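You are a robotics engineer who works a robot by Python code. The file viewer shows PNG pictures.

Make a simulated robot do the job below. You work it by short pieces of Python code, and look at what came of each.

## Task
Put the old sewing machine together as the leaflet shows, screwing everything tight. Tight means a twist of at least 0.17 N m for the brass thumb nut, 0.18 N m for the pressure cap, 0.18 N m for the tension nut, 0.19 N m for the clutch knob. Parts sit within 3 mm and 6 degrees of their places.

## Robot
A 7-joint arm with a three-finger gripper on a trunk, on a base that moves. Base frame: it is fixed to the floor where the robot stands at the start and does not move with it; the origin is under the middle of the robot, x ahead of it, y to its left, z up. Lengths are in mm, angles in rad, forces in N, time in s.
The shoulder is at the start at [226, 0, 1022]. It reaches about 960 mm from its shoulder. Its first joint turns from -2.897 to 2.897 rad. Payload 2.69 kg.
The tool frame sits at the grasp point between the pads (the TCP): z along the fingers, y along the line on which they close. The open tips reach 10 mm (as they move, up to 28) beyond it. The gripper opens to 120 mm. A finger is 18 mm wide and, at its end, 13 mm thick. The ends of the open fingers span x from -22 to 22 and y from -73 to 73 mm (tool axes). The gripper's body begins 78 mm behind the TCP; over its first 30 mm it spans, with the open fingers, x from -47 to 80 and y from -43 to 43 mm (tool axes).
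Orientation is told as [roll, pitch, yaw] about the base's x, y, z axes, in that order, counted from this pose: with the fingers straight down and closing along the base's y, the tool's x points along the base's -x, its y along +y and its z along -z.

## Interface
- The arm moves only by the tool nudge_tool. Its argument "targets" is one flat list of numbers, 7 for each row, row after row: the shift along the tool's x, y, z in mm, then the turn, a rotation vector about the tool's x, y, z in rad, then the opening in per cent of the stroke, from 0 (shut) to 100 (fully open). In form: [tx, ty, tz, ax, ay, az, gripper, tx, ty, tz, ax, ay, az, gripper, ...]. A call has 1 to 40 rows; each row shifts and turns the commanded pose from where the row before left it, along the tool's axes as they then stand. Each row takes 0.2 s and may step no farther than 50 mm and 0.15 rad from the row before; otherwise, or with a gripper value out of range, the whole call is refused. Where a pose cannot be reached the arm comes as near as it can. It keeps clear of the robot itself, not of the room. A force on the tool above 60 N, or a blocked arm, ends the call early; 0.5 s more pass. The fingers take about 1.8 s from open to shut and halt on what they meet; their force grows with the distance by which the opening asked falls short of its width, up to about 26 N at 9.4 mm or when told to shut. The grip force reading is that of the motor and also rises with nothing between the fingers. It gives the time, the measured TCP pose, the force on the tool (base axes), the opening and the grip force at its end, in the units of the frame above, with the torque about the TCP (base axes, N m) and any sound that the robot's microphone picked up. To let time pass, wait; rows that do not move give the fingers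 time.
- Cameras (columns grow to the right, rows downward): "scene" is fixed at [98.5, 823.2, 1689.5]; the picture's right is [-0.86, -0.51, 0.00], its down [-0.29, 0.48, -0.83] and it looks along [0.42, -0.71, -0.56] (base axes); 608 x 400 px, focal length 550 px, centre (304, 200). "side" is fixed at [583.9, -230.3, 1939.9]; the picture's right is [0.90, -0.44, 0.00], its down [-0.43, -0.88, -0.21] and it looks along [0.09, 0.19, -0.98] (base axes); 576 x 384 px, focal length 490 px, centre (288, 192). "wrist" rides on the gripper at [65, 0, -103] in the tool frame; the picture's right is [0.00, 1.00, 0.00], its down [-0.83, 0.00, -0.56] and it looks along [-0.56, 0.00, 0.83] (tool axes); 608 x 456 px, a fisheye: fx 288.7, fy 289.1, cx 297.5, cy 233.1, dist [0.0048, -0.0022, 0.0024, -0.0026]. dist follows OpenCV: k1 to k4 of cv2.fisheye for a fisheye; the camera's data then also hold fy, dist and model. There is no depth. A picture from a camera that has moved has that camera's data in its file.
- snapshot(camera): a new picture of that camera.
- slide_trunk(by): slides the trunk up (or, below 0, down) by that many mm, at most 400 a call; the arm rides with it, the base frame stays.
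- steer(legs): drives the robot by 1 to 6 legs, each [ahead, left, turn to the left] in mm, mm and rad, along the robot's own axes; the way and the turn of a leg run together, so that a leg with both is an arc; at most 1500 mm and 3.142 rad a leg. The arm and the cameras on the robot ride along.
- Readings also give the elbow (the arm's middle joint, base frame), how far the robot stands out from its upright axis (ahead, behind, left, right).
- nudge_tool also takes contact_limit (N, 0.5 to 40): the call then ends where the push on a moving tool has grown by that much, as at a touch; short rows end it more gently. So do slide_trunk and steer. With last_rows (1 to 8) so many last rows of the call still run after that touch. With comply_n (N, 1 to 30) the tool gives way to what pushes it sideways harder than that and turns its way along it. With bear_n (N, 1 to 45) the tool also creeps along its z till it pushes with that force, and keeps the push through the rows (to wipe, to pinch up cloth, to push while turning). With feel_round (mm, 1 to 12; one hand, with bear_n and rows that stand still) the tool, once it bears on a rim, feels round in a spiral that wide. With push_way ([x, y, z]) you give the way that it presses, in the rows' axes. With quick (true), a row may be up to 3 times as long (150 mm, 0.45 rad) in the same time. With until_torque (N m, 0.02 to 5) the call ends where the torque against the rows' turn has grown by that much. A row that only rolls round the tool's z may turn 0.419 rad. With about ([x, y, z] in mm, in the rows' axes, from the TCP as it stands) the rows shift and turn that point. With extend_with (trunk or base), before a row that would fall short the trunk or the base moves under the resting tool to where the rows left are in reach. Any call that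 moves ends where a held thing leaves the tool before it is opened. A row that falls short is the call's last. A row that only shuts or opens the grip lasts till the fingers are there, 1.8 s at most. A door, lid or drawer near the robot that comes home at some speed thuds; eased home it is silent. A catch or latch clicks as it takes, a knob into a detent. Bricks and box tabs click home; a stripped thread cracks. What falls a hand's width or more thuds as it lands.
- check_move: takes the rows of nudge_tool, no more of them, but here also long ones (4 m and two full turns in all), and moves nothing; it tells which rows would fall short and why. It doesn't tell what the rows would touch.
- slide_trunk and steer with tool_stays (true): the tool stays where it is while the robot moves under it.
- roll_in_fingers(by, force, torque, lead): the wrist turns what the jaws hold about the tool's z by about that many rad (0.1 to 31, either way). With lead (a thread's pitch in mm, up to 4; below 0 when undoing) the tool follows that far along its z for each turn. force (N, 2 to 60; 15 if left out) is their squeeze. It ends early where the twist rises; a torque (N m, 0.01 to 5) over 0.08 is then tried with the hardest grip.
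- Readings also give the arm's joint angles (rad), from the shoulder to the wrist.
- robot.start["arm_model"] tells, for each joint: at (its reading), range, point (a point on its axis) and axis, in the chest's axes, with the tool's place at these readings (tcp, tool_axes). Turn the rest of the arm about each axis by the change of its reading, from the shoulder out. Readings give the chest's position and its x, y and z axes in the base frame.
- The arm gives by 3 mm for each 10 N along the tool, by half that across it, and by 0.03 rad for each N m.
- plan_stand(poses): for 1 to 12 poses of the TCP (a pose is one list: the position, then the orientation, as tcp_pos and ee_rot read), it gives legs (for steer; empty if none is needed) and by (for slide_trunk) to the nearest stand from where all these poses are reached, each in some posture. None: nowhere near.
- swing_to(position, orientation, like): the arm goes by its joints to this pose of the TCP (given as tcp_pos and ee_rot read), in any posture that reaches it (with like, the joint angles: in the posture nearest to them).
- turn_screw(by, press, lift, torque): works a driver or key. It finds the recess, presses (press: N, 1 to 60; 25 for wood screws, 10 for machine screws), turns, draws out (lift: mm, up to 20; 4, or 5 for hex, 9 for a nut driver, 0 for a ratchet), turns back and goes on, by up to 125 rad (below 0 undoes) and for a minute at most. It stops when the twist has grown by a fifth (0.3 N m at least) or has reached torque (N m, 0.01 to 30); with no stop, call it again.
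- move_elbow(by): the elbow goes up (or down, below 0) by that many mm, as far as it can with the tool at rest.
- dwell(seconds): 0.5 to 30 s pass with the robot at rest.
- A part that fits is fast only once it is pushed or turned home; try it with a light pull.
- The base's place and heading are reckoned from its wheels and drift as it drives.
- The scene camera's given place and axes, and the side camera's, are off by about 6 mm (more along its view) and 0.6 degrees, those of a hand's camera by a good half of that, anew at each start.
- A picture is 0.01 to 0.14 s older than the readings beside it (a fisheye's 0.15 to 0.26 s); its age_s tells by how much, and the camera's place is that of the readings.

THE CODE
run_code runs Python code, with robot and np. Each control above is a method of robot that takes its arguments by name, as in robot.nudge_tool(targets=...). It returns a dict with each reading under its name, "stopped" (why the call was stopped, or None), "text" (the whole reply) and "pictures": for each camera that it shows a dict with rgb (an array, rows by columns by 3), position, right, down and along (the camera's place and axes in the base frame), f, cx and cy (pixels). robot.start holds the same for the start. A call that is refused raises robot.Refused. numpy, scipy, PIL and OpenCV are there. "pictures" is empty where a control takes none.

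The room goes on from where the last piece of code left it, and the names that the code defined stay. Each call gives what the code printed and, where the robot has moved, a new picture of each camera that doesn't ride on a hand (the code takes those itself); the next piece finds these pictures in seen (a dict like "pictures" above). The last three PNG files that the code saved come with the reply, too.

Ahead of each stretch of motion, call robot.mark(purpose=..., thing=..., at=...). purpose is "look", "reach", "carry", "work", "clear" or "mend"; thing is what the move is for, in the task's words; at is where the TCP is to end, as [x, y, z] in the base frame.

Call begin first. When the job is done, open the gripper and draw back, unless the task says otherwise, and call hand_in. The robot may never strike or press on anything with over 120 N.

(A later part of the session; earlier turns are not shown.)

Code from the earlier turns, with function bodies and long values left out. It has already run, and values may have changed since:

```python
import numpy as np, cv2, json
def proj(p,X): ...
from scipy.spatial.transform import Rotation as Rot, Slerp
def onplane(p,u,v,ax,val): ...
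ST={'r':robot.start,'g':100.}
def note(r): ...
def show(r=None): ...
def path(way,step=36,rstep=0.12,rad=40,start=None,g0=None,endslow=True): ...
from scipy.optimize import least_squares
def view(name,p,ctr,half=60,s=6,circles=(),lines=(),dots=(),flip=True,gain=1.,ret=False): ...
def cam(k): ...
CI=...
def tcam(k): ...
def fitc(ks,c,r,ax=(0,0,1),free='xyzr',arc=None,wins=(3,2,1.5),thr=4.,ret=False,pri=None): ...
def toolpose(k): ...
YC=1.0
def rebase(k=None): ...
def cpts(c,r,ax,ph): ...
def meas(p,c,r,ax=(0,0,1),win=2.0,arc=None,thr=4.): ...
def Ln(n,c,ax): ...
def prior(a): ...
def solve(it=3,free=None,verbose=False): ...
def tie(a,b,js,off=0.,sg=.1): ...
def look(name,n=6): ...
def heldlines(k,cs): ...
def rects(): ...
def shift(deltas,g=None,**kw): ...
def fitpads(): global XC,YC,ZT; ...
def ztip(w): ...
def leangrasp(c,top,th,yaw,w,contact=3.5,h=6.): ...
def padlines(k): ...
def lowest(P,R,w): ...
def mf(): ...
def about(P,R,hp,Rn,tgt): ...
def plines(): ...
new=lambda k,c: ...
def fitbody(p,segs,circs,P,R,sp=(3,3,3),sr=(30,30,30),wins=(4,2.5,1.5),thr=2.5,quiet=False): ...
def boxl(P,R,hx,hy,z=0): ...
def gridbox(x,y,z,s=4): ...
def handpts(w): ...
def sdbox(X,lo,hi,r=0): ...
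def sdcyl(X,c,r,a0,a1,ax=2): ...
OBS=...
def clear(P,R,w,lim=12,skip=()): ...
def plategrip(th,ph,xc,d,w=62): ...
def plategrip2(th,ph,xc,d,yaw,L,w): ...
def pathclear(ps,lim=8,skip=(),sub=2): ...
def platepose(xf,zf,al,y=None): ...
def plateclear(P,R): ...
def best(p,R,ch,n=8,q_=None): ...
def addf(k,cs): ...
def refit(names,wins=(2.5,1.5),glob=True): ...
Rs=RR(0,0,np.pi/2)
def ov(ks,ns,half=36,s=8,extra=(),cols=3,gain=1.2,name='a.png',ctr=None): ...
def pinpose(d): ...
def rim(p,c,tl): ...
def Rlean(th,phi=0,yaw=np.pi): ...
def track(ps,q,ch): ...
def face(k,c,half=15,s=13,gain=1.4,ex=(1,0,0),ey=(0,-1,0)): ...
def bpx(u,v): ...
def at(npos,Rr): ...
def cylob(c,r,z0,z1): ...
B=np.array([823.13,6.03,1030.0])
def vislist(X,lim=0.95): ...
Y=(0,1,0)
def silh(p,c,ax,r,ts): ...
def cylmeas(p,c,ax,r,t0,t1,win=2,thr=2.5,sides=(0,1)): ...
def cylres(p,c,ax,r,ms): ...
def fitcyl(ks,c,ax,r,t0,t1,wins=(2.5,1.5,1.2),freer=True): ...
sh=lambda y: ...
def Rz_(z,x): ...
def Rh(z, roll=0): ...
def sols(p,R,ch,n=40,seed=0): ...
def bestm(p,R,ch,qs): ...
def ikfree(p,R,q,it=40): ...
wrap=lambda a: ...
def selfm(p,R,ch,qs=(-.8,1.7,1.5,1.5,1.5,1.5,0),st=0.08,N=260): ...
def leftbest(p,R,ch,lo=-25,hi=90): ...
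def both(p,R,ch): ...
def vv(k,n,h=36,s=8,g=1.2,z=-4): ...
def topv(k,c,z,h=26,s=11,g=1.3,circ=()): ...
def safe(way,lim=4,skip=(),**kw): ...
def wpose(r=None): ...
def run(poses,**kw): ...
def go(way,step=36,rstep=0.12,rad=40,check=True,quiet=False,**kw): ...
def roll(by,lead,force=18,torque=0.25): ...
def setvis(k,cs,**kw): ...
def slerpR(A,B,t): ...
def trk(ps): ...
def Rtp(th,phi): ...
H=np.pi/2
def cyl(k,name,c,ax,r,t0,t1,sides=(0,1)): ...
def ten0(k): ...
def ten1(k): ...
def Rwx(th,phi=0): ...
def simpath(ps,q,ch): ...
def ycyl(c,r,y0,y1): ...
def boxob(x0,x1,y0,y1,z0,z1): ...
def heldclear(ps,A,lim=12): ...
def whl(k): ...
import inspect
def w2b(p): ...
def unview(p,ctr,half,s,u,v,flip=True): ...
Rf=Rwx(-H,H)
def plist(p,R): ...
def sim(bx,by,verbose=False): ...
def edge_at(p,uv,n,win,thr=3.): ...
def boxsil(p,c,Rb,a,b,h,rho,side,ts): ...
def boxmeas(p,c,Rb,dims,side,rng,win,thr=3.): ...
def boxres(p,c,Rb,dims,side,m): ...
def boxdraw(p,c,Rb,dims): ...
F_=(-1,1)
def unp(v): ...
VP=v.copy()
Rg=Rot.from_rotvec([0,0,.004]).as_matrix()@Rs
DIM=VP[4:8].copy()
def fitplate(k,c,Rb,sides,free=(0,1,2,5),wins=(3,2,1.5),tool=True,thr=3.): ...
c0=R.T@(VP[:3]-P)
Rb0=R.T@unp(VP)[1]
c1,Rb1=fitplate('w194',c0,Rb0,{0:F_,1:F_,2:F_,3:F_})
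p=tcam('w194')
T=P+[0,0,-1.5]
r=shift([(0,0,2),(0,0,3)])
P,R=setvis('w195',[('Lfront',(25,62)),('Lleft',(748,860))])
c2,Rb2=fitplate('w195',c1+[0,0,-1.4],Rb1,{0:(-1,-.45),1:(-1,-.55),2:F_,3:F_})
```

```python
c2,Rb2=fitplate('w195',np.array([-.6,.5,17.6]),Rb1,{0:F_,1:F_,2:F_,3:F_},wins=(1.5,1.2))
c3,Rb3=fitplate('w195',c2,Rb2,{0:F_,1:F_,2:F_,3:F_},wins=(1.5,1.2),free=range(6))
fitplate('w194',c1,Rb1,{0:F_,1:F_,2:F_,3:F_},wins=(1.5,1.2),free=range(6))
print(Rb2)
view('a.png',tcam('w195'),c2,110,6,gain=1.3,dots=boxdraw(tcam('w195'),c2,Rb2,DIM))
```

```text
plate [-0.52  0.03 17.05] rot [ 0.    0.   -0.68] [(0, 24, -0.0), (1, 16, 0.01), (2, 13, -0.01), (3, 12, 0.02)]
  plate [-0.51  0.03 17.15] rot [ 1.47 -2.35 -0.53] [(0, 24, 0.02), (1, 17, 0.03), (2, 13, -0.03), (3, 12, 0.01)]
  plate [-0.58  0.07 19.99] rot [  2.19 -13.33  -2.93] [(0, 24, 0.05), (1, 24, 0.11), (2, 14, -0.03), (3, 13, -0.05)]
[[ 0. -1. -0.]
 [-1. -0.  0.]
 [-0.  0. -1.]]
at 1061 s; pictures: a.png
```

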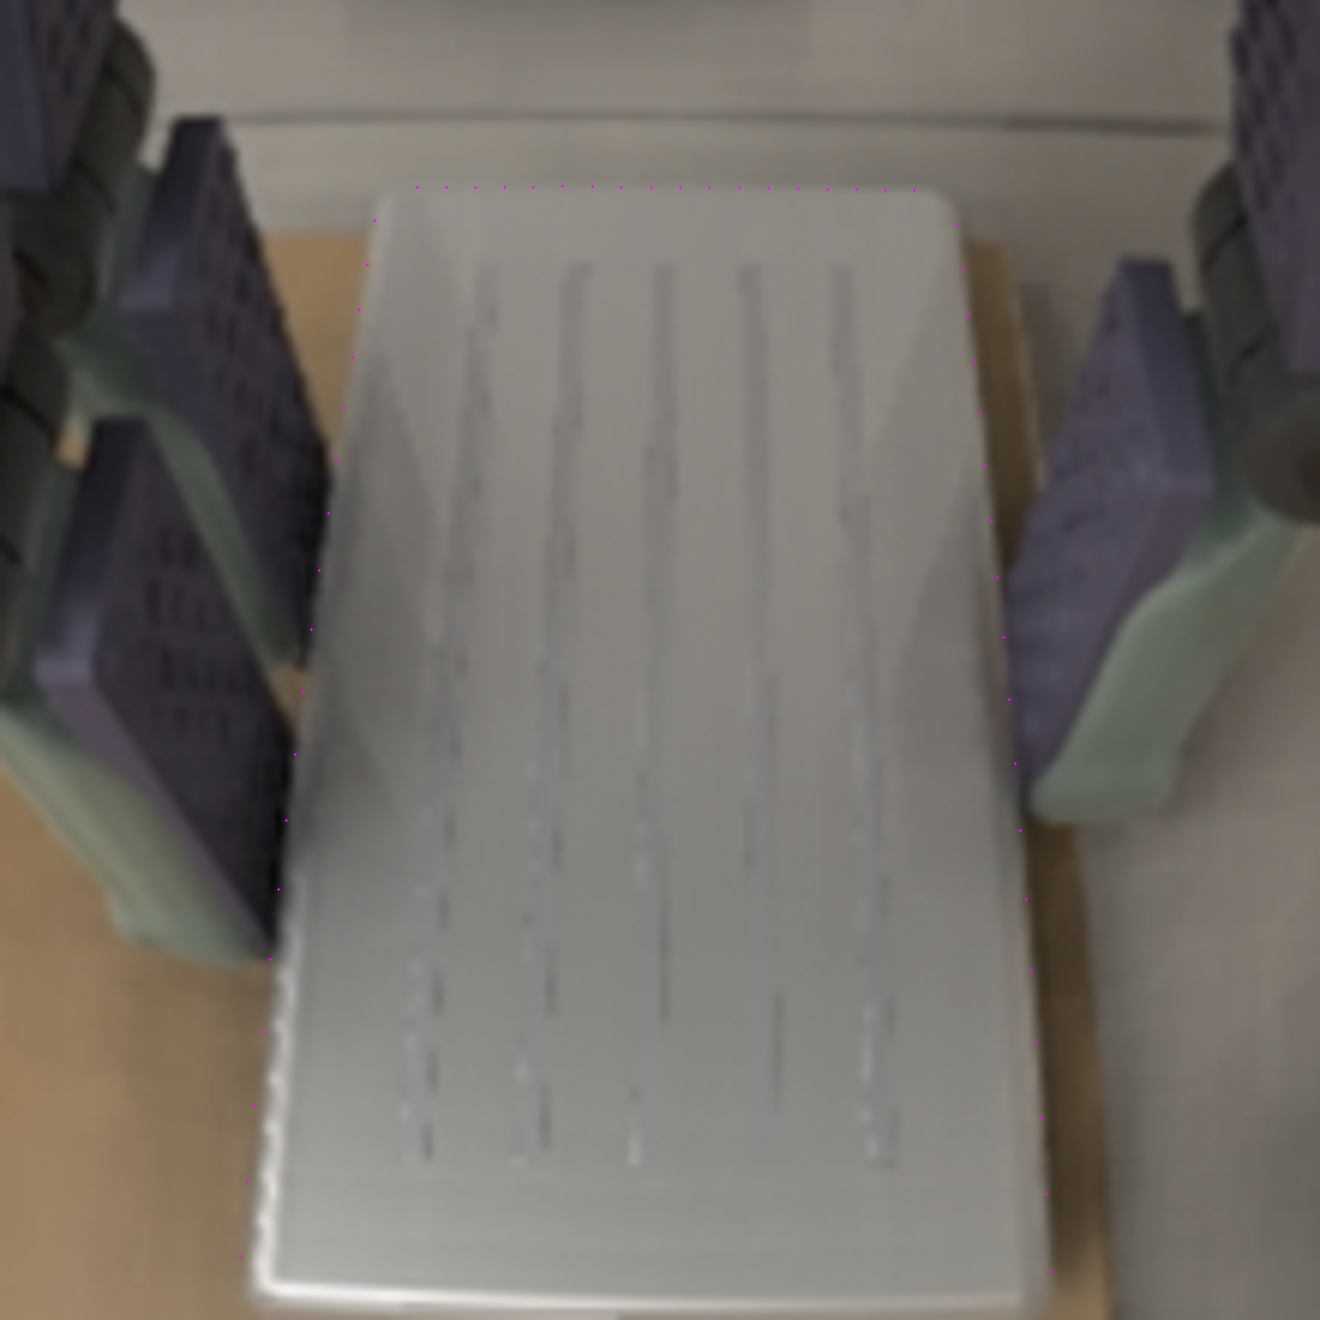

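```python
rebase('w195'); P,R=ST['cmd']
HP=np.array([-.6,.1,17.6]); RP=Rb2
A=np.array([(HP[0]+x,y,z) for x in np.linspace(-51.5,51.5,7) for y in (-28,0,28) for z in (17.5,26.5)]+[(HP[0]+x,0,35) for x in (-36,36)])
OBS.pop('face',None)
OBS['pieces']=boxob(520,970,210,420,760,785)
V1=np.array([756,124,928.])
way=[(P+[0,0,30],Rs,0),((690,122,880),Rwx(-.45*H,H),0),(V1,Rf,0)]
ps=path(way,36,.11,40); print(len(ps))
ST['g']=47; c=pathclear([(p,R_,47) for p,R_,g in ps],20); ST['g']=0; print(c); print([h for h in heldclear(ps,A) if h[1][0]<30]); trk(ps)
```

```text
17
[]
[(0, (22.9, 'board'))]
0.000 0.36 [-1.09  1.58  1.48  1.93  1.53  1.65  0.73] [ 399.86  346.96 1029.77]
0.000 0.36 [-1.11  1.57  1.43  1.9   1.47  1.65  0.77] [ 393.03  351.39 1027.43]
0.000 0.38 [-1.14  1.53  1.4   1.87  1.42  1.63  0.83] [ 383.37  357.17 1014.61]
0.000 0.39 [-1.16  1.49  1.36  1.83  1.37  1.61  0.88] [ 375.29  361.11 1001.24]
0.000 0.40 [-1.18  1.45  1.33  1.79  1.32  1.61  0.94] [368.82 363.38 987.57]
0.000 0.41 [-1.19  1.41  1.3   1.75  1.26  1.6   0.99] [363.87 364.14 973.85]
0.000 0.41 [-1.2   1.37  1.27  1.7   1.2   1.6   1.03] [360.4  363.52 960.26]
0.000 0.41 [-1.2   1.33  1.24  1.65  1.15  1.6   1.08] [359.39 361.16 947.13]
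0.000 0.41 [-1.19  1.29  1.22  1.59  1.09  1.6   1.12] [361.26 356.98 934.73]
0.000 0.40 [-1.17  1.25  1.19  1.53  1.04  1.6   1.16] [365.15 351.41 923.09]
0.000 0.40 [-1.15  1.22  1.16  1.47  0.98  1.61  1.19] [369.89 344.99 912.08]
0.000 0.39 [-1.13  1.19  1.13  1.4   0.92  1.61  1.23] [375.36 337.79 901.76]
0.000 0.39 [-1.1   1.16  1.11  1.34  0.87  1.62  1.26] [381.45 329.86 892.13]
0.000 0.38 [-1.07  1.13  1.08  1.28  0.81  1.63  1.29] [388.06 321.24 883.23]
0.000 0.37 [-1.03  1.1   1.05  1.22  0.75  1.63  1.31] [395.1  311.98 875.06]
0.000 0.37 [-1.01  1.08  1.02  1.17  0.7   1.64  1.33] [400.63 304.63 869.42]
0.000 0.36 [-0.99  1.07  1.01  1.15  0.68  1.64  1.34] [403.27 301.08 866.93]
at 1061 s; pictures: none, as the robot has not moved
```

```python
go(way,36,.11,40)
look('w196')
fr=[(795.6,37.5,898.8),(851,37.5,898.8),(851,37.5,1001.4),(795.6,37.5,1001.4),(795.6,37.5,898.8)]
view('a.png',cam('w196'),(304,228),(304,228),2,circles=[((823.5,37.5,986.5),3,Y),((823.5,37.5,914.2),3,Y),(CI['knob2']['c'],CI['knob2']['r'])],lines=[fr,[(741.18,y,820.7) for y in (-280,68.8)],[(905.4,y,820.7) for y in (-280,68.8)],[(x,68.8,820.7) for x in (741,905)]],gain=1.3)
```

```text
t 1065.3 tcp [755.7, 119.8, 928.5] rot [2.035, 1.564, -2.676] F [-0.1, -0.5, -1.0] T [0.04, -0.02, 0.03] w 56.0 gf 25.5 stop None
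   q [-0.983, 1.066, 1.005, 1.154, 0.686, 1.642, 1.328] elb [407.7, 299.3, 865.5] chest [100.9, 44.9, 1022.8]
    ["joints allow a turn about the tool's z of: [1.745, -5.061]"]
   world [756.03 125.07 928.5 ] err [0.03 1.07 0.5 ] [-3.05  6.07  2.29]
at 1066 s; pictures: scene, side, a.png
```

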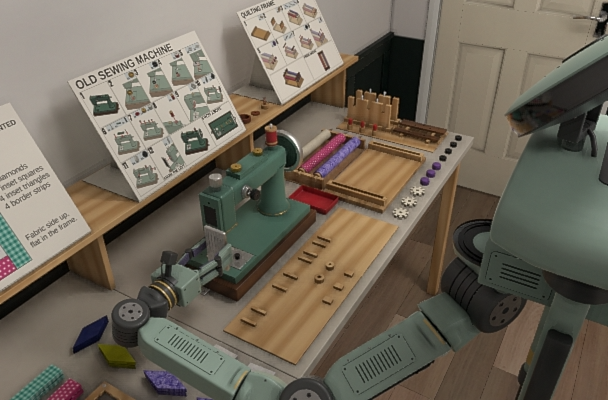

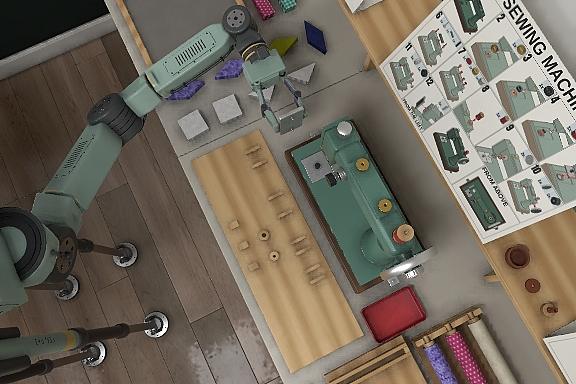

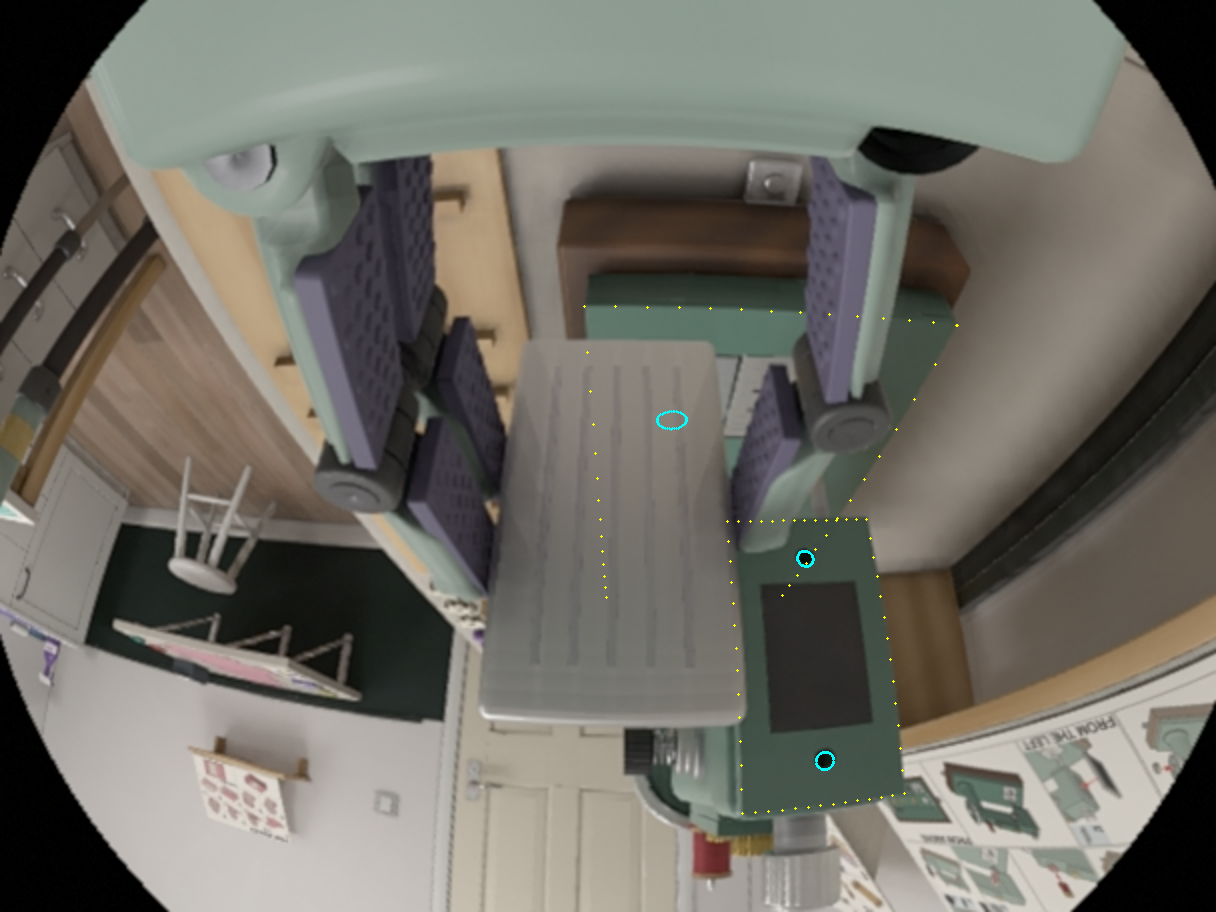

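```python
print(B,CI['cap_o'])
k='w196'
feats=[('Lleft',(746,812)),('Lback',(-40,62))]+cyl(k,'bu',B,2,9.81,1012,1018,sides=(0,1))
P,R=setvis(k,feats)
h1,r1=fitc([k],(823.5,37.5,986.5),3,Y,free='xzr',wins=(2,1.5,1.2),thr=3)
h2,r2=fitc([k],(823.5,37.5,914.2),3,Y,free='xzr',wins=(2,1.5,1.2),thr=3)
q=cam(k)
def lineoff(q,a,b,d,n=16,win=2.5):
    """offset of the true edge from line a-b along world direction d"""
    Q=np.linspace(a,b,n); uv=proj(q,Q); e=(np.array(b,float)-a); t=proj(q,Q+e/np.linalg.norm(e))-uv; t/=np.linalg.norm(t,axis=1)[:,None]; nn=np.c_[-t[:,1],t[:,0]]
    E,ok=edge_at(q,uv,nn,win,2.); g=((proj(q,Q+np.array(d,float))-uv)*nn).sum(1); o=((E-uv)*nn).sum(1)/g
    return np.round(np.median(o[ok]),2) if ok.any() else None,int(ok.sum()),np.round(o[ok][[0,-1]],2) if ok.any() else None
print('top',lineoff(q,(798,37.5,1001.4),(848,37.5,1001.4),(0,0,1)))
print('bot',lineoff(q,(824,37.5,898.8),(849,37.5,898.8),(0,0,1)))
print('+x',lineoff(q,(851,37.5,901),(851,37.5,999),(1,0,0)))
print('-x',lineoff(q,(795.6,37.5,975),(795.6,37.5,999),(1,0,0)))
print('win top',lineoff(q,(809,37.5,975),(838,37.5,975),(0,0,1)),'bot',lineoff(q,(809,37.5,925),(838,37.5,925),(0,0,1)))
print('win +x',lineoff(q,(840,37.5,928),(840,37.5,972),(1,0,0)),'-x',lineoff(q,(806.5,37.5,928),(806.5,37.5,972),(1,0,0)))
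c4,Rb4=fitplate(k,c2,Rb2,{0:F_,1:F_,2:F_,3:F_},wins=(1.5,1.2))
view('a.png',q,(815,37.5,965),110,5,circles=[(h1,r1,Y),(h2,r2,Y)],lines=[fr],gain=1.6,flip=False,dots=boxdraw(tcam(k),c4,Rb4,DIM))
```

```text
[ 823.13    6.03 1030.  ] {'c': array([597.67,  32.87, 786.86]), 'r': 13.847374096254091, 'ax': array([0., 0., 1.])}
w196 d [-0.04  0.    0.43 -0.77 -0.01 -0.2 ] [('Lleft', 40, 0.08), ('Lback', 35, 0.12), ('bu_w1960', 6, 0.05), ('bu_w1961', 6, 0.22)]
  tool [755.8  125.2  928.41] rot err [-1.92  3.61 -0.28]
  circle [823.46  37.5  986.3 ] r 3.35 n 14 mad 0.06
  circle [823.42  37.5  914.05] r 3.17 n 12 mad 0.11
top (np.float64(0.81), 3, array([1.45, 0.81]))
bot (np.float64(-0.45), 16, array([-0.28, -0.47]))
+x (np.float64(0.33), 15, array([0.31, 0.16]))
-x (np.float64(-0.11), 15, array([-0.07, -0.18]))
win top (np.float64(1.23), 16, array([1.37, 1.09])) bot (np.float64(-0.9), 16, array([-1.01, -0.75]))
win +x (np.float64(1.53), 16, array([1.57, 1.48])) -x (np.float64(-1.01), 16, array([-1.06, -1.09]))
  plate [-0.8  -0.01 17.26] rot [0.   0.   0.68] [(0, 22, -0.12), (1, 21, -0.16), (2, 14, 0.16), (3, 12, 0.3)]
at 1066 s; pictures: a.png
```

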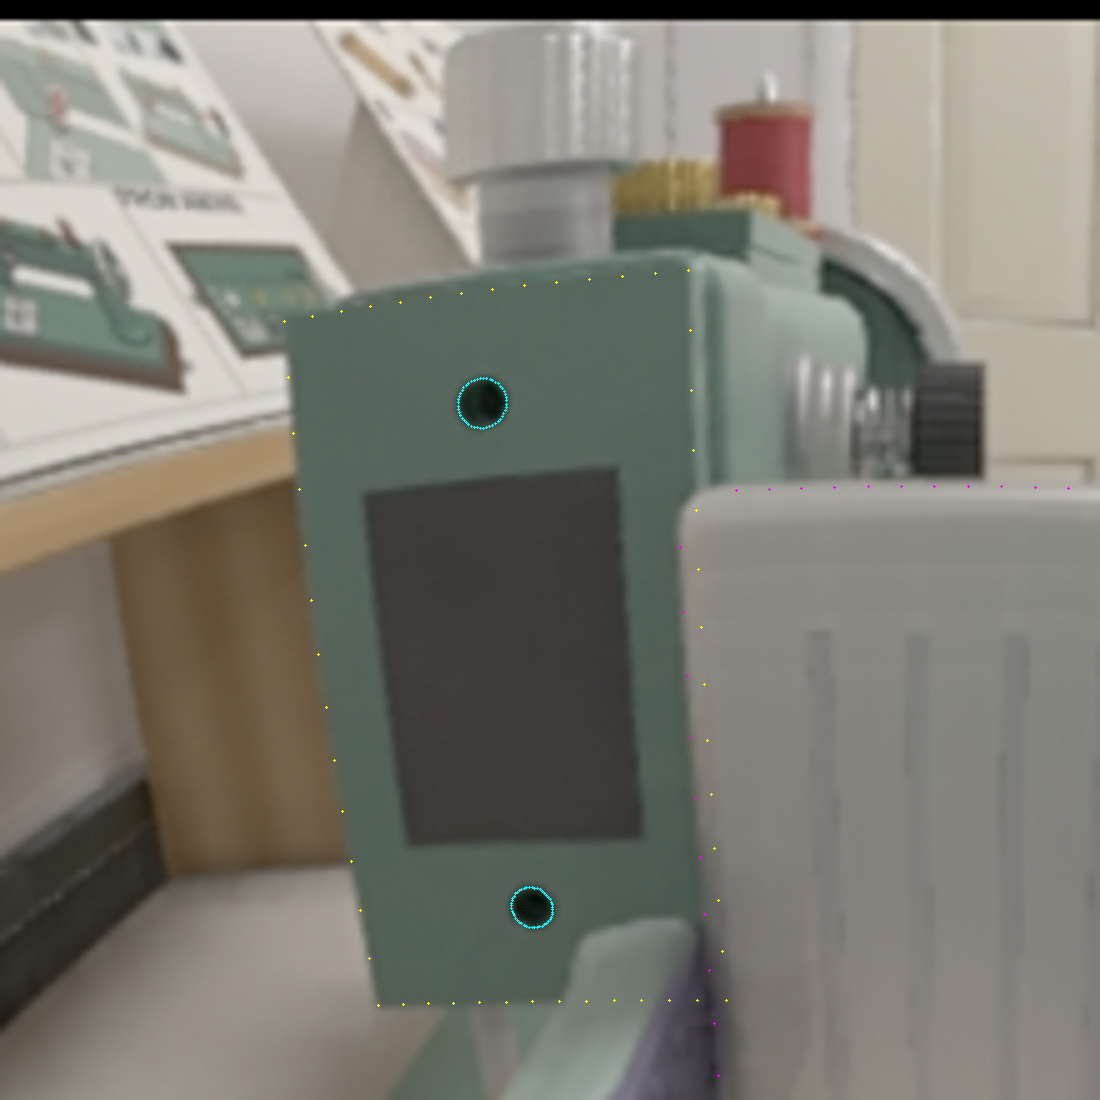

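```python
FC=np.array([823.44,37.5,950.18]); HB=np.array([-.65,.05,26.3])
Ln('Ftop',(0,37.5,1002.1),0); Ln('Fxp',(851.3,37.5,0),2); Ln('Fxm',(795.5,37.5,0),2)
rebase('w196')
T=FC-Rf@HB; print(T)
way=[(T+[-12,42,-4],Rf,0),(T+[0,19,0],Rf,0)]
ps=path(way,25,.11,25); print(len(ps),[h for h in heldclear(ps,A) if h[1][0]<30]); 
go(way,25,.11,25)
note(robot.dwell(seconds=.5)); look('w197'); k='w197'
fr=[(795.5,37.5,898.35),(851.3,37.5,898.35),(851.3,37.5,1002.1),(795.5,37.5,1002.1),(795.5,37.5,898.35)]
view('a.png',cam(k),(304,228),(304,228),2,flip=False,circles=[(CI['knob2']['c'],CI['knob2']['r'])],lines=[fr,[(741.18,y,820.7) for y in (-280,68.8)],[(905.4,y,820.7) for y in (-280,68.8)],[(x,68.8,820.7) for x in (741,905)]],gain=1.3)
```

```text
[823.49  63.8  950.83]
5 [(3, (17.6, 'head')), (4, (10.2, 'head'))]
t 1067.2 tcp [824.5, 76.0, 949.8] rot [1.81, 1.566, -2.901] F [0.9, 0.0, -2.1] T [0.02, -0.05, 0.02] w 56.0 gf 25.7 stop None
   q [-0.752, 1.196, 0.962, 0.88, 0.67, 1.637, 1.389] elb [468.8, 263.9, 911.5] chest [100.9, 45.0, 1022.8]
    ["joints allow a turn about the tool's z of: [1.745, -4.887]"]
   world [824.87  81.33 949.8 ] err [ 1.38 -1.47 -1.03] [-1.14  4.66  2.29]
at 1068 s; pictures: scene, side, a.png
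```

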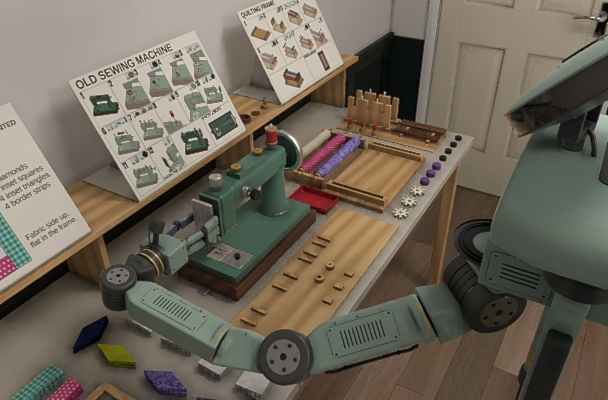

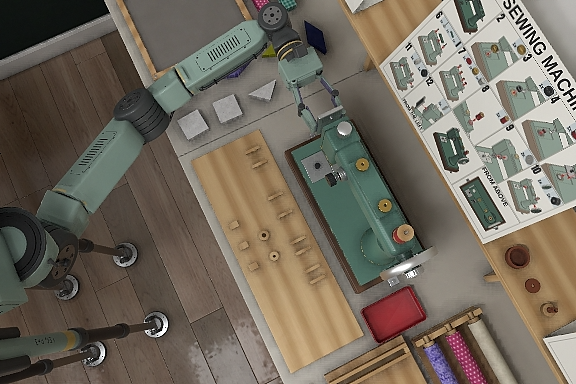

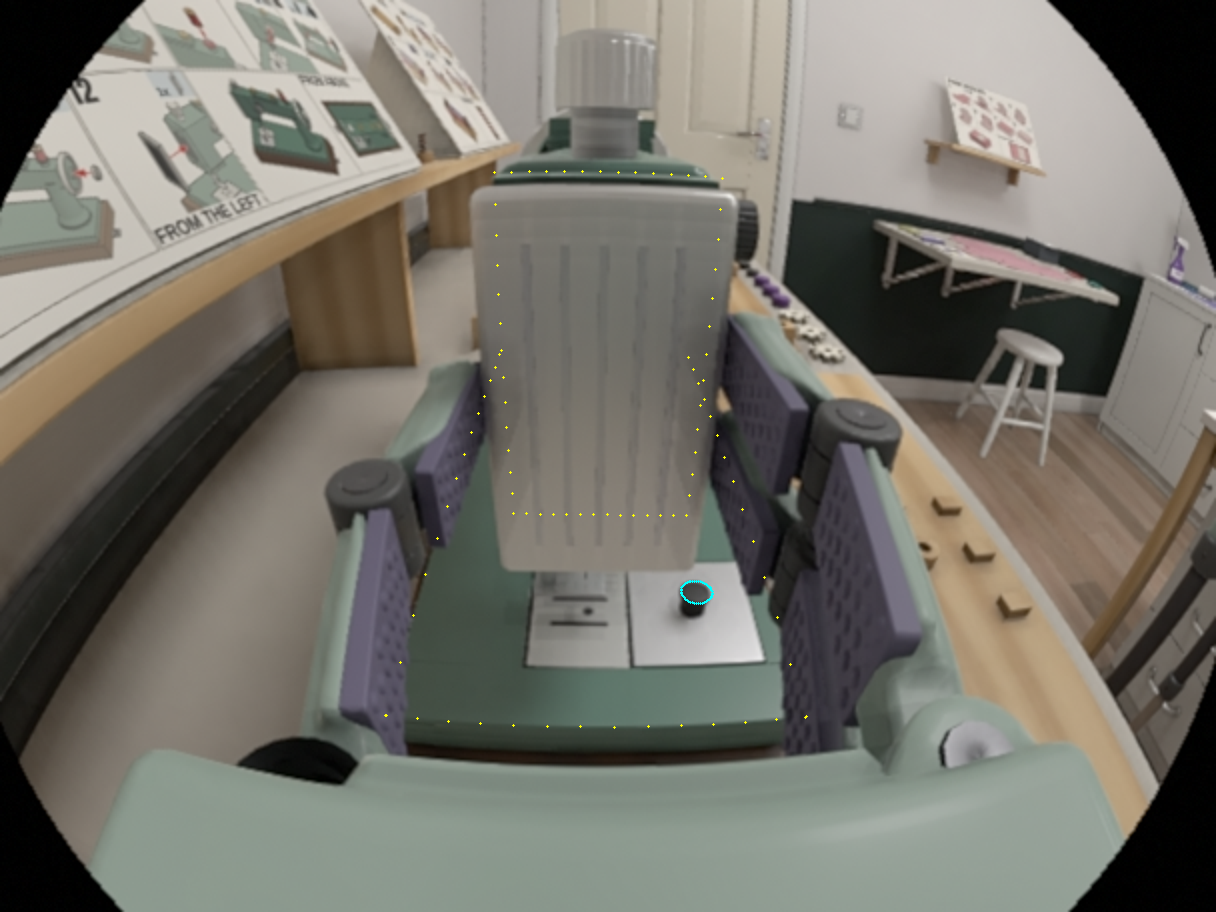

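```python
def fc(k): return ['knob2',('Lleft',(760,890)),('Ftop',(800,847))]+cyl(k,'bu',B,2,9.81,1011.5,1018)
def pegs(k):
    P,R=toolpose(k)
    for s in (1,-1): print('   peg',P+R@(HB+[s*36.12,0,8]))
k='w197'
P,R=setvis(k,[f for f in fc(k) if f[0]!='Ftop']); pegs(k)
print('top',lineoff(cam(k),(798,37.5,1002.1),(848,37.5,1002.1),(0,0,1),win=2))
P,R=setvis(k,fc(k)); pegs(k)
c4,Rb4=fitplate(k,c2,Rb2,{0:F_,1:F_,2:F_,3:F_},wins=(1.5,1.2))
view('a.png',cam(k),(823.4,37.5,1005),(80,50),10,lines=[fr],gain=1.5,flip=False,dots=boxdraw(tcam(k),c4,Rb4,DIM))
```

```text
w197 d [-0.87  0.85  0.62 -1.23 -1.13 -0.43] [('knob2', 20, 0.36), ('Lleft', 40, 0.11), ('bu_w1970', 6, 0.09), ('bu_w1971', 6, 0.18)]
  tool [823.74  82.69 950.7 ] rot err [-2.49  3.67 -0.74]
   peg [823.8   48.47 986.25]
   peg [823.53  48.29 914.02]
top (np.float64(-0.63), 16, array([-0.41, -0.67]))
w197 d [-0.86  1.    1.33 -0.18 -1.84 -0.5 ] [('knob2', 20, 0.29), ('Lleft', 40, 0.12), ('Ftop', 40, 0.1), ('bu_w1970', 6, 0.07), ('bu_w1971', 5, 0.18)]
  tool [823.78  82.9  951.31] rot err [-1.45  2.96 -0.81]
   peg [823.81  48.65 986.83]
   peg [823.6   48.55 914.59]
  plate [-0.28  0.07 16.97] rot [0.   0.   0.56] [(0, 22, -0.14), (1, 17, -0.34), (2, 14, 0.25), (3, 14, 0.08)]
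at 1068 s; pictures: a.png
```

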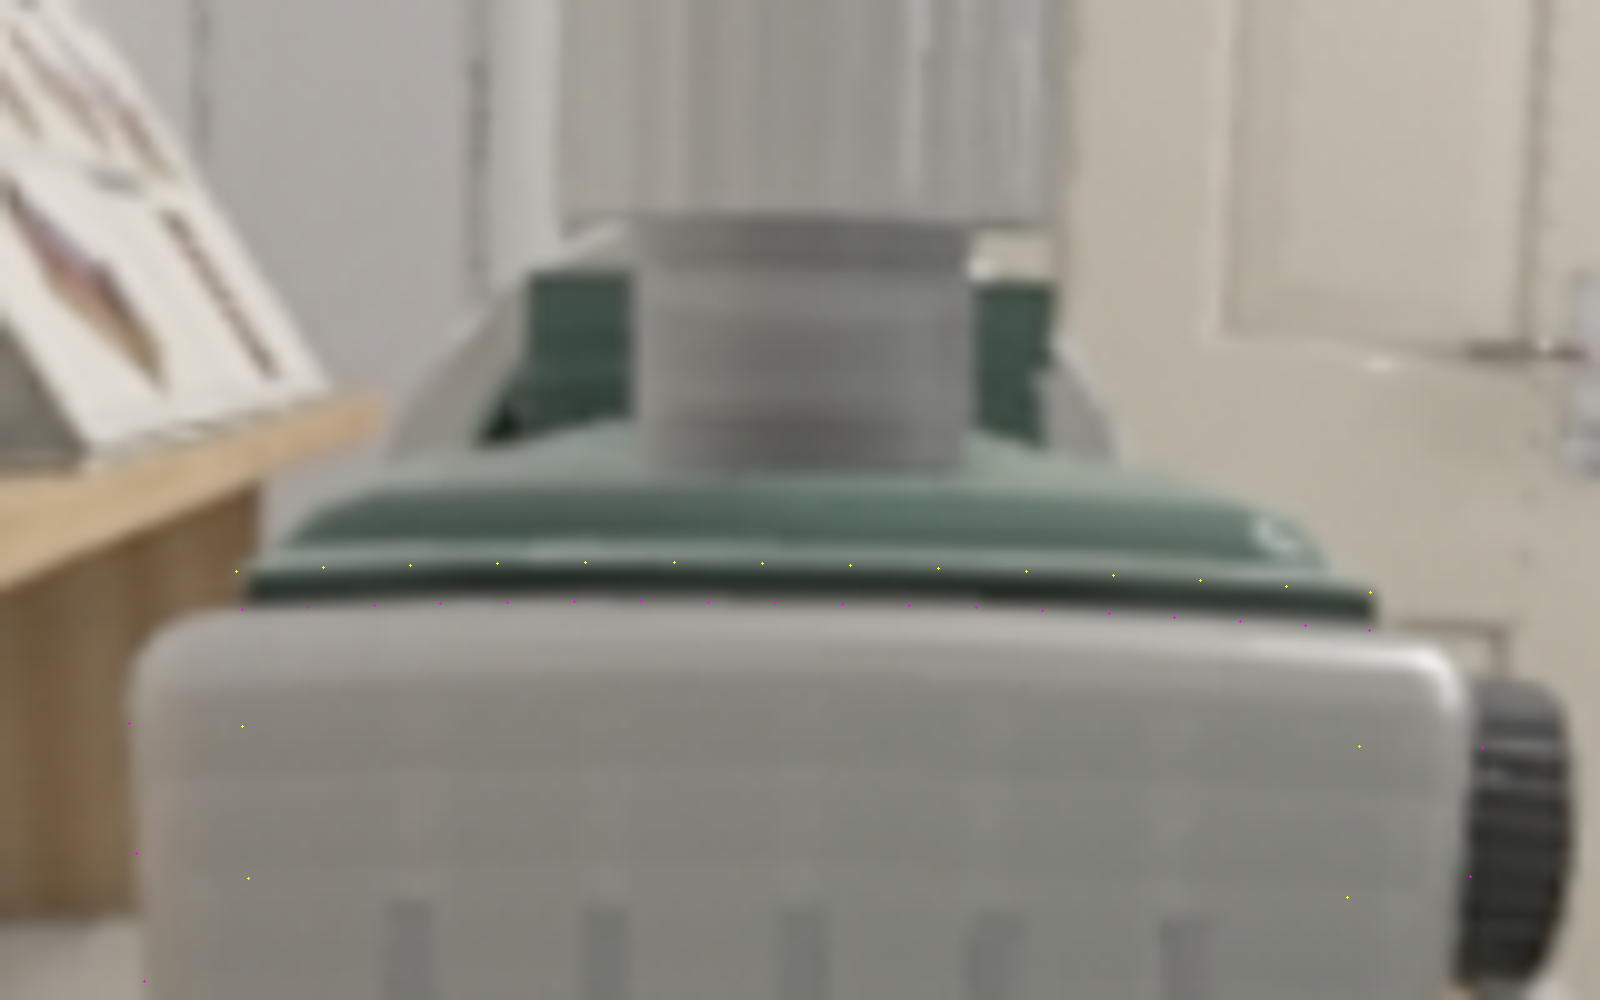

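```python
Ln('Ftop',(0,37.5,1001.8),0)
P,R=setvis('w197',fc('w197')); rebase('w197')
T=FC-Rf@HB+[-.25,0,0]
go([(T+[0,10.5,0],Rf,0)],step=5,contact_limit=3)
note(robot.dwell(seconds=.5)); look('w198'); k='w198'
P,R=setvis(k,fc(k)); pegs(k); show()
fr=[(795.5,37.5,898.35),(851.3,37.5,898.35),(851.3,37.5,1001.8),(795.5,37.5,1001.8),(795.5,37.5,898.35)]
view('a.png',cam(k),(823.4,37.5,1005),(80,50),10,lines=[fr],gain=1.5,flip=False,dots=boxdraw(tcam(k),c2,Rb2,DIM))
```

```text
w197 d [-0.85  0.97  0.93 -0.95 -1.46 -0.49] [('knob2', 20, 0.32), ('Lleft', 40, 0.11), ('Ftop', 40, 0.12), ('bu_w1970', 6, 0.11), ('bu_w1971', 6, 0.17)]
  tool [823.77  82.82 950.98] rot err [-2.21  3.34 -0.79]
t 1069.5 tcp [822.3, 68.5, 950.0] rot [-0.604, 1.566, 0.968] F [0.6, 0.5, -1.1] T [-0.01, 0.01, 0.0] w 56.0 gf 25.5 stop None
   q [-0.756, 1.185, 0.965, 0.913, 0.679, 1.614, 1.386] elb [465.1, 263.7, 905.2] chest [100.9, 44.9, 1022.8]
    ["joints allow a turn about the tool's z of: [1.745, -4.887]"]
   world [822.67  73.83 950.  ] err [-0.57 -0.47 -0.83] [ 3.95 -2.72  2.1 ]
w198 d [-0.1  -0.27  0.31 -1.   -1.1   0.48] [('knob2', 20, 0.39), ('Lleft', 40, 0.12), ('Ftop', 40, 0.14), ('bu_w1980', 6, 0.28), ('bu_w1981', 6, 0.24)]
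  tool [823.03  73.83 950.78] rot err [ 3.93 -4.98 -0.51]
   peg [822.79  39.39 986.12]
   peg [823.15  39.68 913.88]
t 1070.5 tcp [822.4, 68.3, 950.2] rot [-0.669, 1.564, 0.9] F [0.2, -0.3, -1.4] T [0.02, 0.01, 0.03] w 56.0 gf 25.9 stop None
   q [-0.756, 1.185, 0.965, 0.913, 0.679, 1.614, 1.386] elb [467.6, 258.9, 905.6] chest [101.0, 44.9, 1022.8]
    ['mean force: [-0.26, -0.03, -1.19]']
at 1071 s; pictures: scene, side, a.png
```

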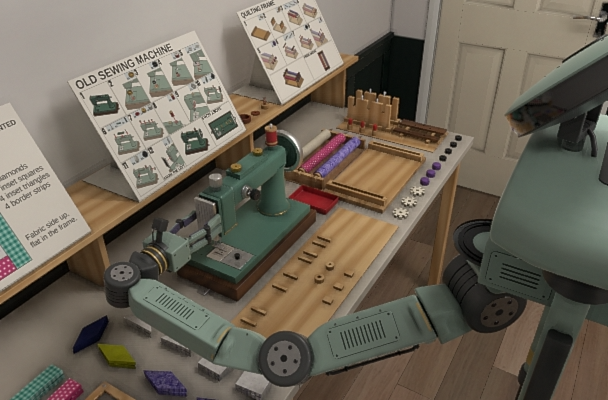

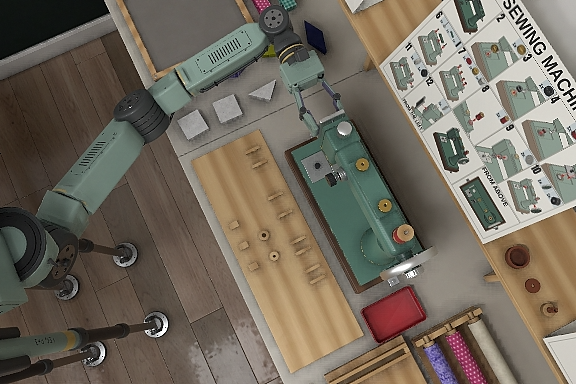

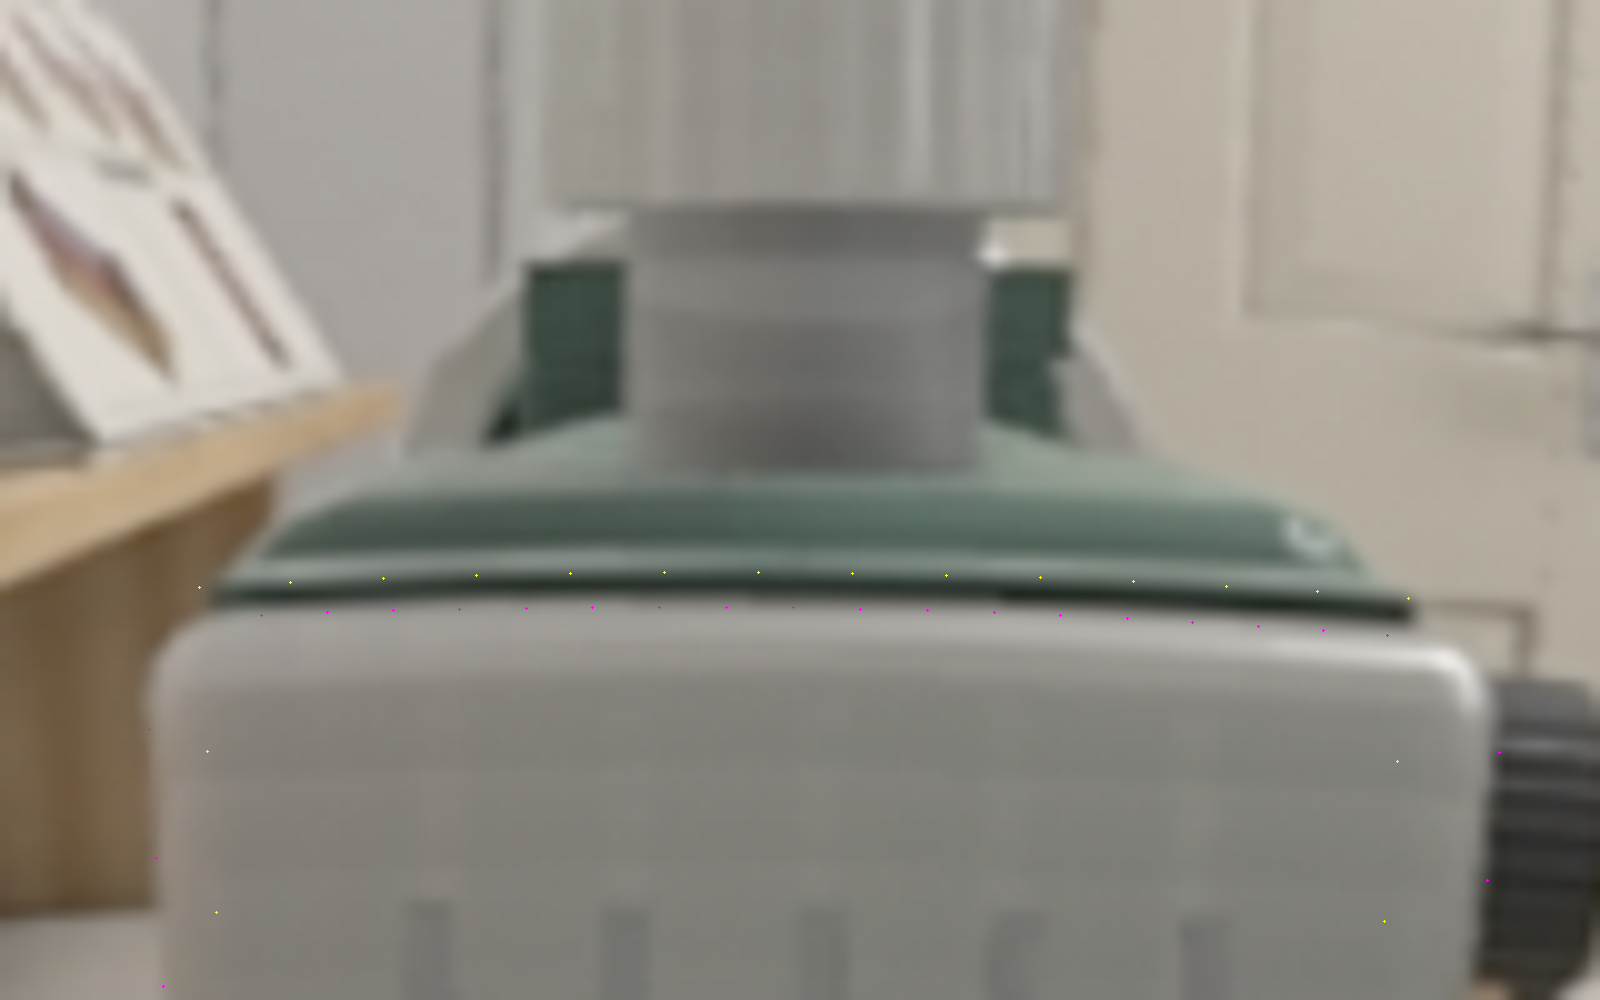

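```python
rebase('w198'); P,R=ST['cmd']
ps=[(P+[0,-y,0.1],R,0) for y in (.7,1.4,2.1,2.8,3.6,4.5,5.4,6.3,7.2,8.1,9,9.9,10.6)]
r=run(ps,contact_limit=3); show(r)
look('w199'); k='w199'
P,R=setvis(k,fc(k)); pegs(k); print('back face',P+R@HB); show()
view('a.png',cam(k),(823.4,37.5,1005),(80,50),10,lines=[fr],gain=1.5,flip=False,dots=boxdraw(tcam(k),c2,Rb2,DIM))
```

```text
t 1073.5 tcp [824.0, 60.4, 949.3] rot [-0.819, 1.567, 0.753] F [0.1, 3.1, -0.3] T [-0.02, 0.0, 0.0] w 56.0 gf 25.2 stop None
   q [-0.756, 1.176, 0.967, 0.941, 0.682, 1.592, 1.375] elb [467.1, 262.8, 901.5] chest [100.9, 45.1, 1022.8]
    ["joints allow a turn about the tool's z of: [1.745, -4.887]"]
w199 d [-1.08 -1.4  -0.04 -2.59  0.5  -0.72] [('knob2', 21, 0.21), ('Lleft', 40, 0.44), ('Ftop', 40, 0.17), ('bu_w1990', 6, 0.3), ('bu_w1991', 6, 0.13)]
  tool [823.    64.5  949.91] rot err [-3.25  1.87 -1.51]
   peg [822.77  30.17 985.35]
   peg [823.    30.22 913.11]
back face [822.9   38.2  949.24]
t 1074.0 tcp [824.0, 60.4, 949.1] rot [-0.837, 1.566, 0.731] F [0.2, 1.9, 0.3] T [0.01, 0.03, 0.03] w 56.0 gf 25.4 stop None
   q [-0.756, 1.176, 0.967, 0.939, 0.682, 1.592, 1.377] elb [467.1, 262.8, 901.5] chest [100.9, 45.1, 1022.8]
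    ['mean force: [-0.3, 2.9, -0.08]']
at 1074 s; pictures: scene, side, a.png
```

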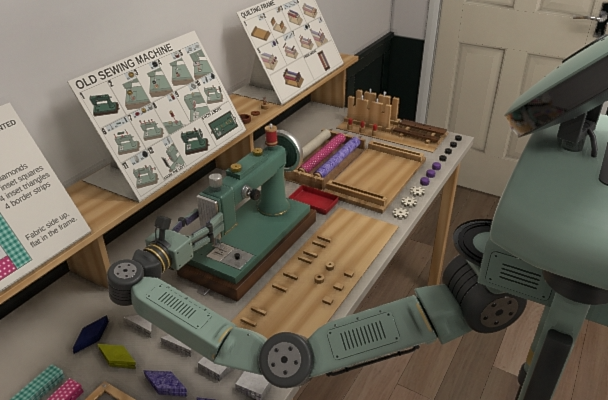

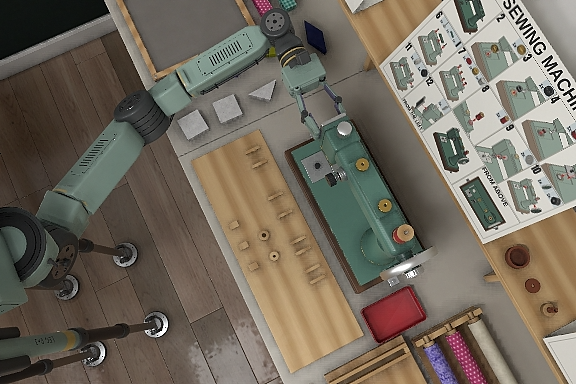

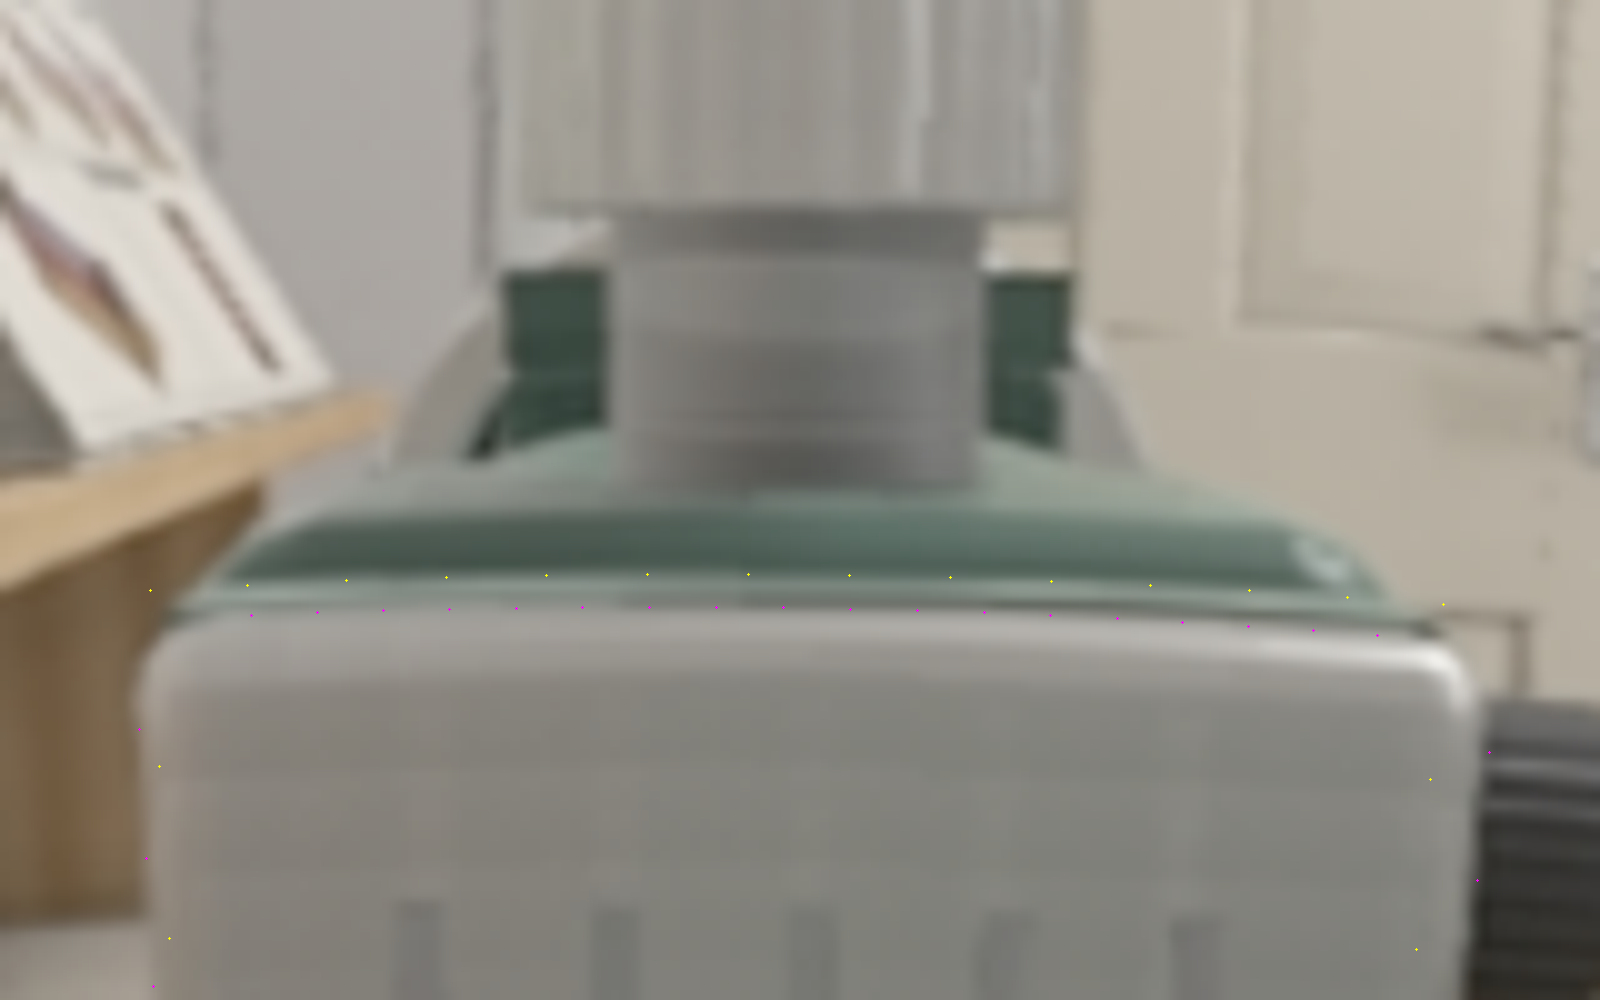

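```python
robot.mark(purpose='work',thing='face plate',at=w2b(FC-Rf@HB))
ST['cmd']=wpose()
r=shift([(0,-1,0)]*7+[(0,0,0)]*2,contact_limit=16)
print(r['text'])
```

```text
t 1075.9 tcp [823.1, 59.7, 951.5] rot [-1.915, 1.567, -0.339] F [-1.3, 15.4, -1.1] T [-0.06, -0.03, 0.02] w 56.0 gf 26.0 stop None
   q [-0.757, 1.171, 0.965, 0.949, 0.684, 1.583, 1.374] elb [465.0, 261.4, 899.6] chest [100.0, 45.5, 1023.9]
    ['mean force: [-1.6, 14.02, -1.22]', "joints allow a turn about the tool's z of: [1.745, -4.887]", 'heard: snap']
time_s: 1075.9
tcp_pos: [823.1, 59.7, 951.5]
ee_rot: [-1.915, 1.567, -0.339]
force: [-1.3, 15.4, -1.1]
mean force: [-1.6, 14.02, -1.22]
torque: [-0.06, -0.03, 0.02]
gripper_width: 56.0
grasp_force: 26.0
joint angles: [-0.757, 1.171, 0.965, 0.949, 0.684, 1.583, 1.374]
elbow: [465.0, 261.4, 899.6]
joints allow a turn about the tool's z of: [1.745, -4.887]
trunk travel left (down, up): [-601.0, 12.0]
robot x, y, heading: [-22.1, 43.2, 0.012]
stands out: [896.0, 306.0, 306.0, 306.0]
chest position: [100.0, 45.5, 1023.9]
chest axes: [[0.9999, 0.0109, 0.0], [-0.0109, 0.9999, -0.0011], [0.0, 0.0011, 1.0]]
heard: snap
at 1076 s; pictures: scene, side
```

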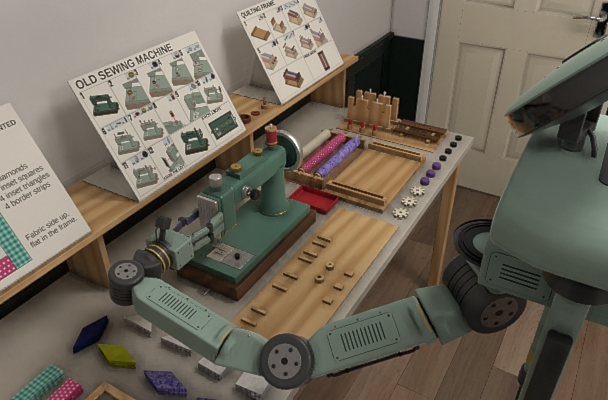

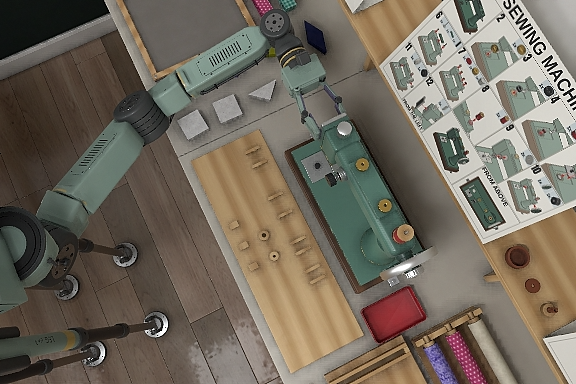

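```python
r=shift([(0,2.5,0),(0,2.5,0),(0,1.8,0),(0,1.2,0),(0,1.0,0),(0,0,0),(0,0,0),(0,0,0)])
```

```text
t 1077.6 tcp [823.1, 59.7, 951.5] rot [-1.917, 1.565, -0.34] F [-0.1, -1.8, 3.1] T [-0.13, 0.04, 0.21] w 56.0 gf 25.6 stop None
   q [-0.756, 1.171, 0.965, 0.944, 0.684, 1.587, 1.375] elb [467.0, 260.2, 903.2] chest [102.0, 45.0, 1022.9]
    ['mean force: [-0.1, -0.91, 2.71]', "joints allow a turn about the tool's z of: [1.745, -4.887]"]
at 1078 s; pictures: scene, side
```

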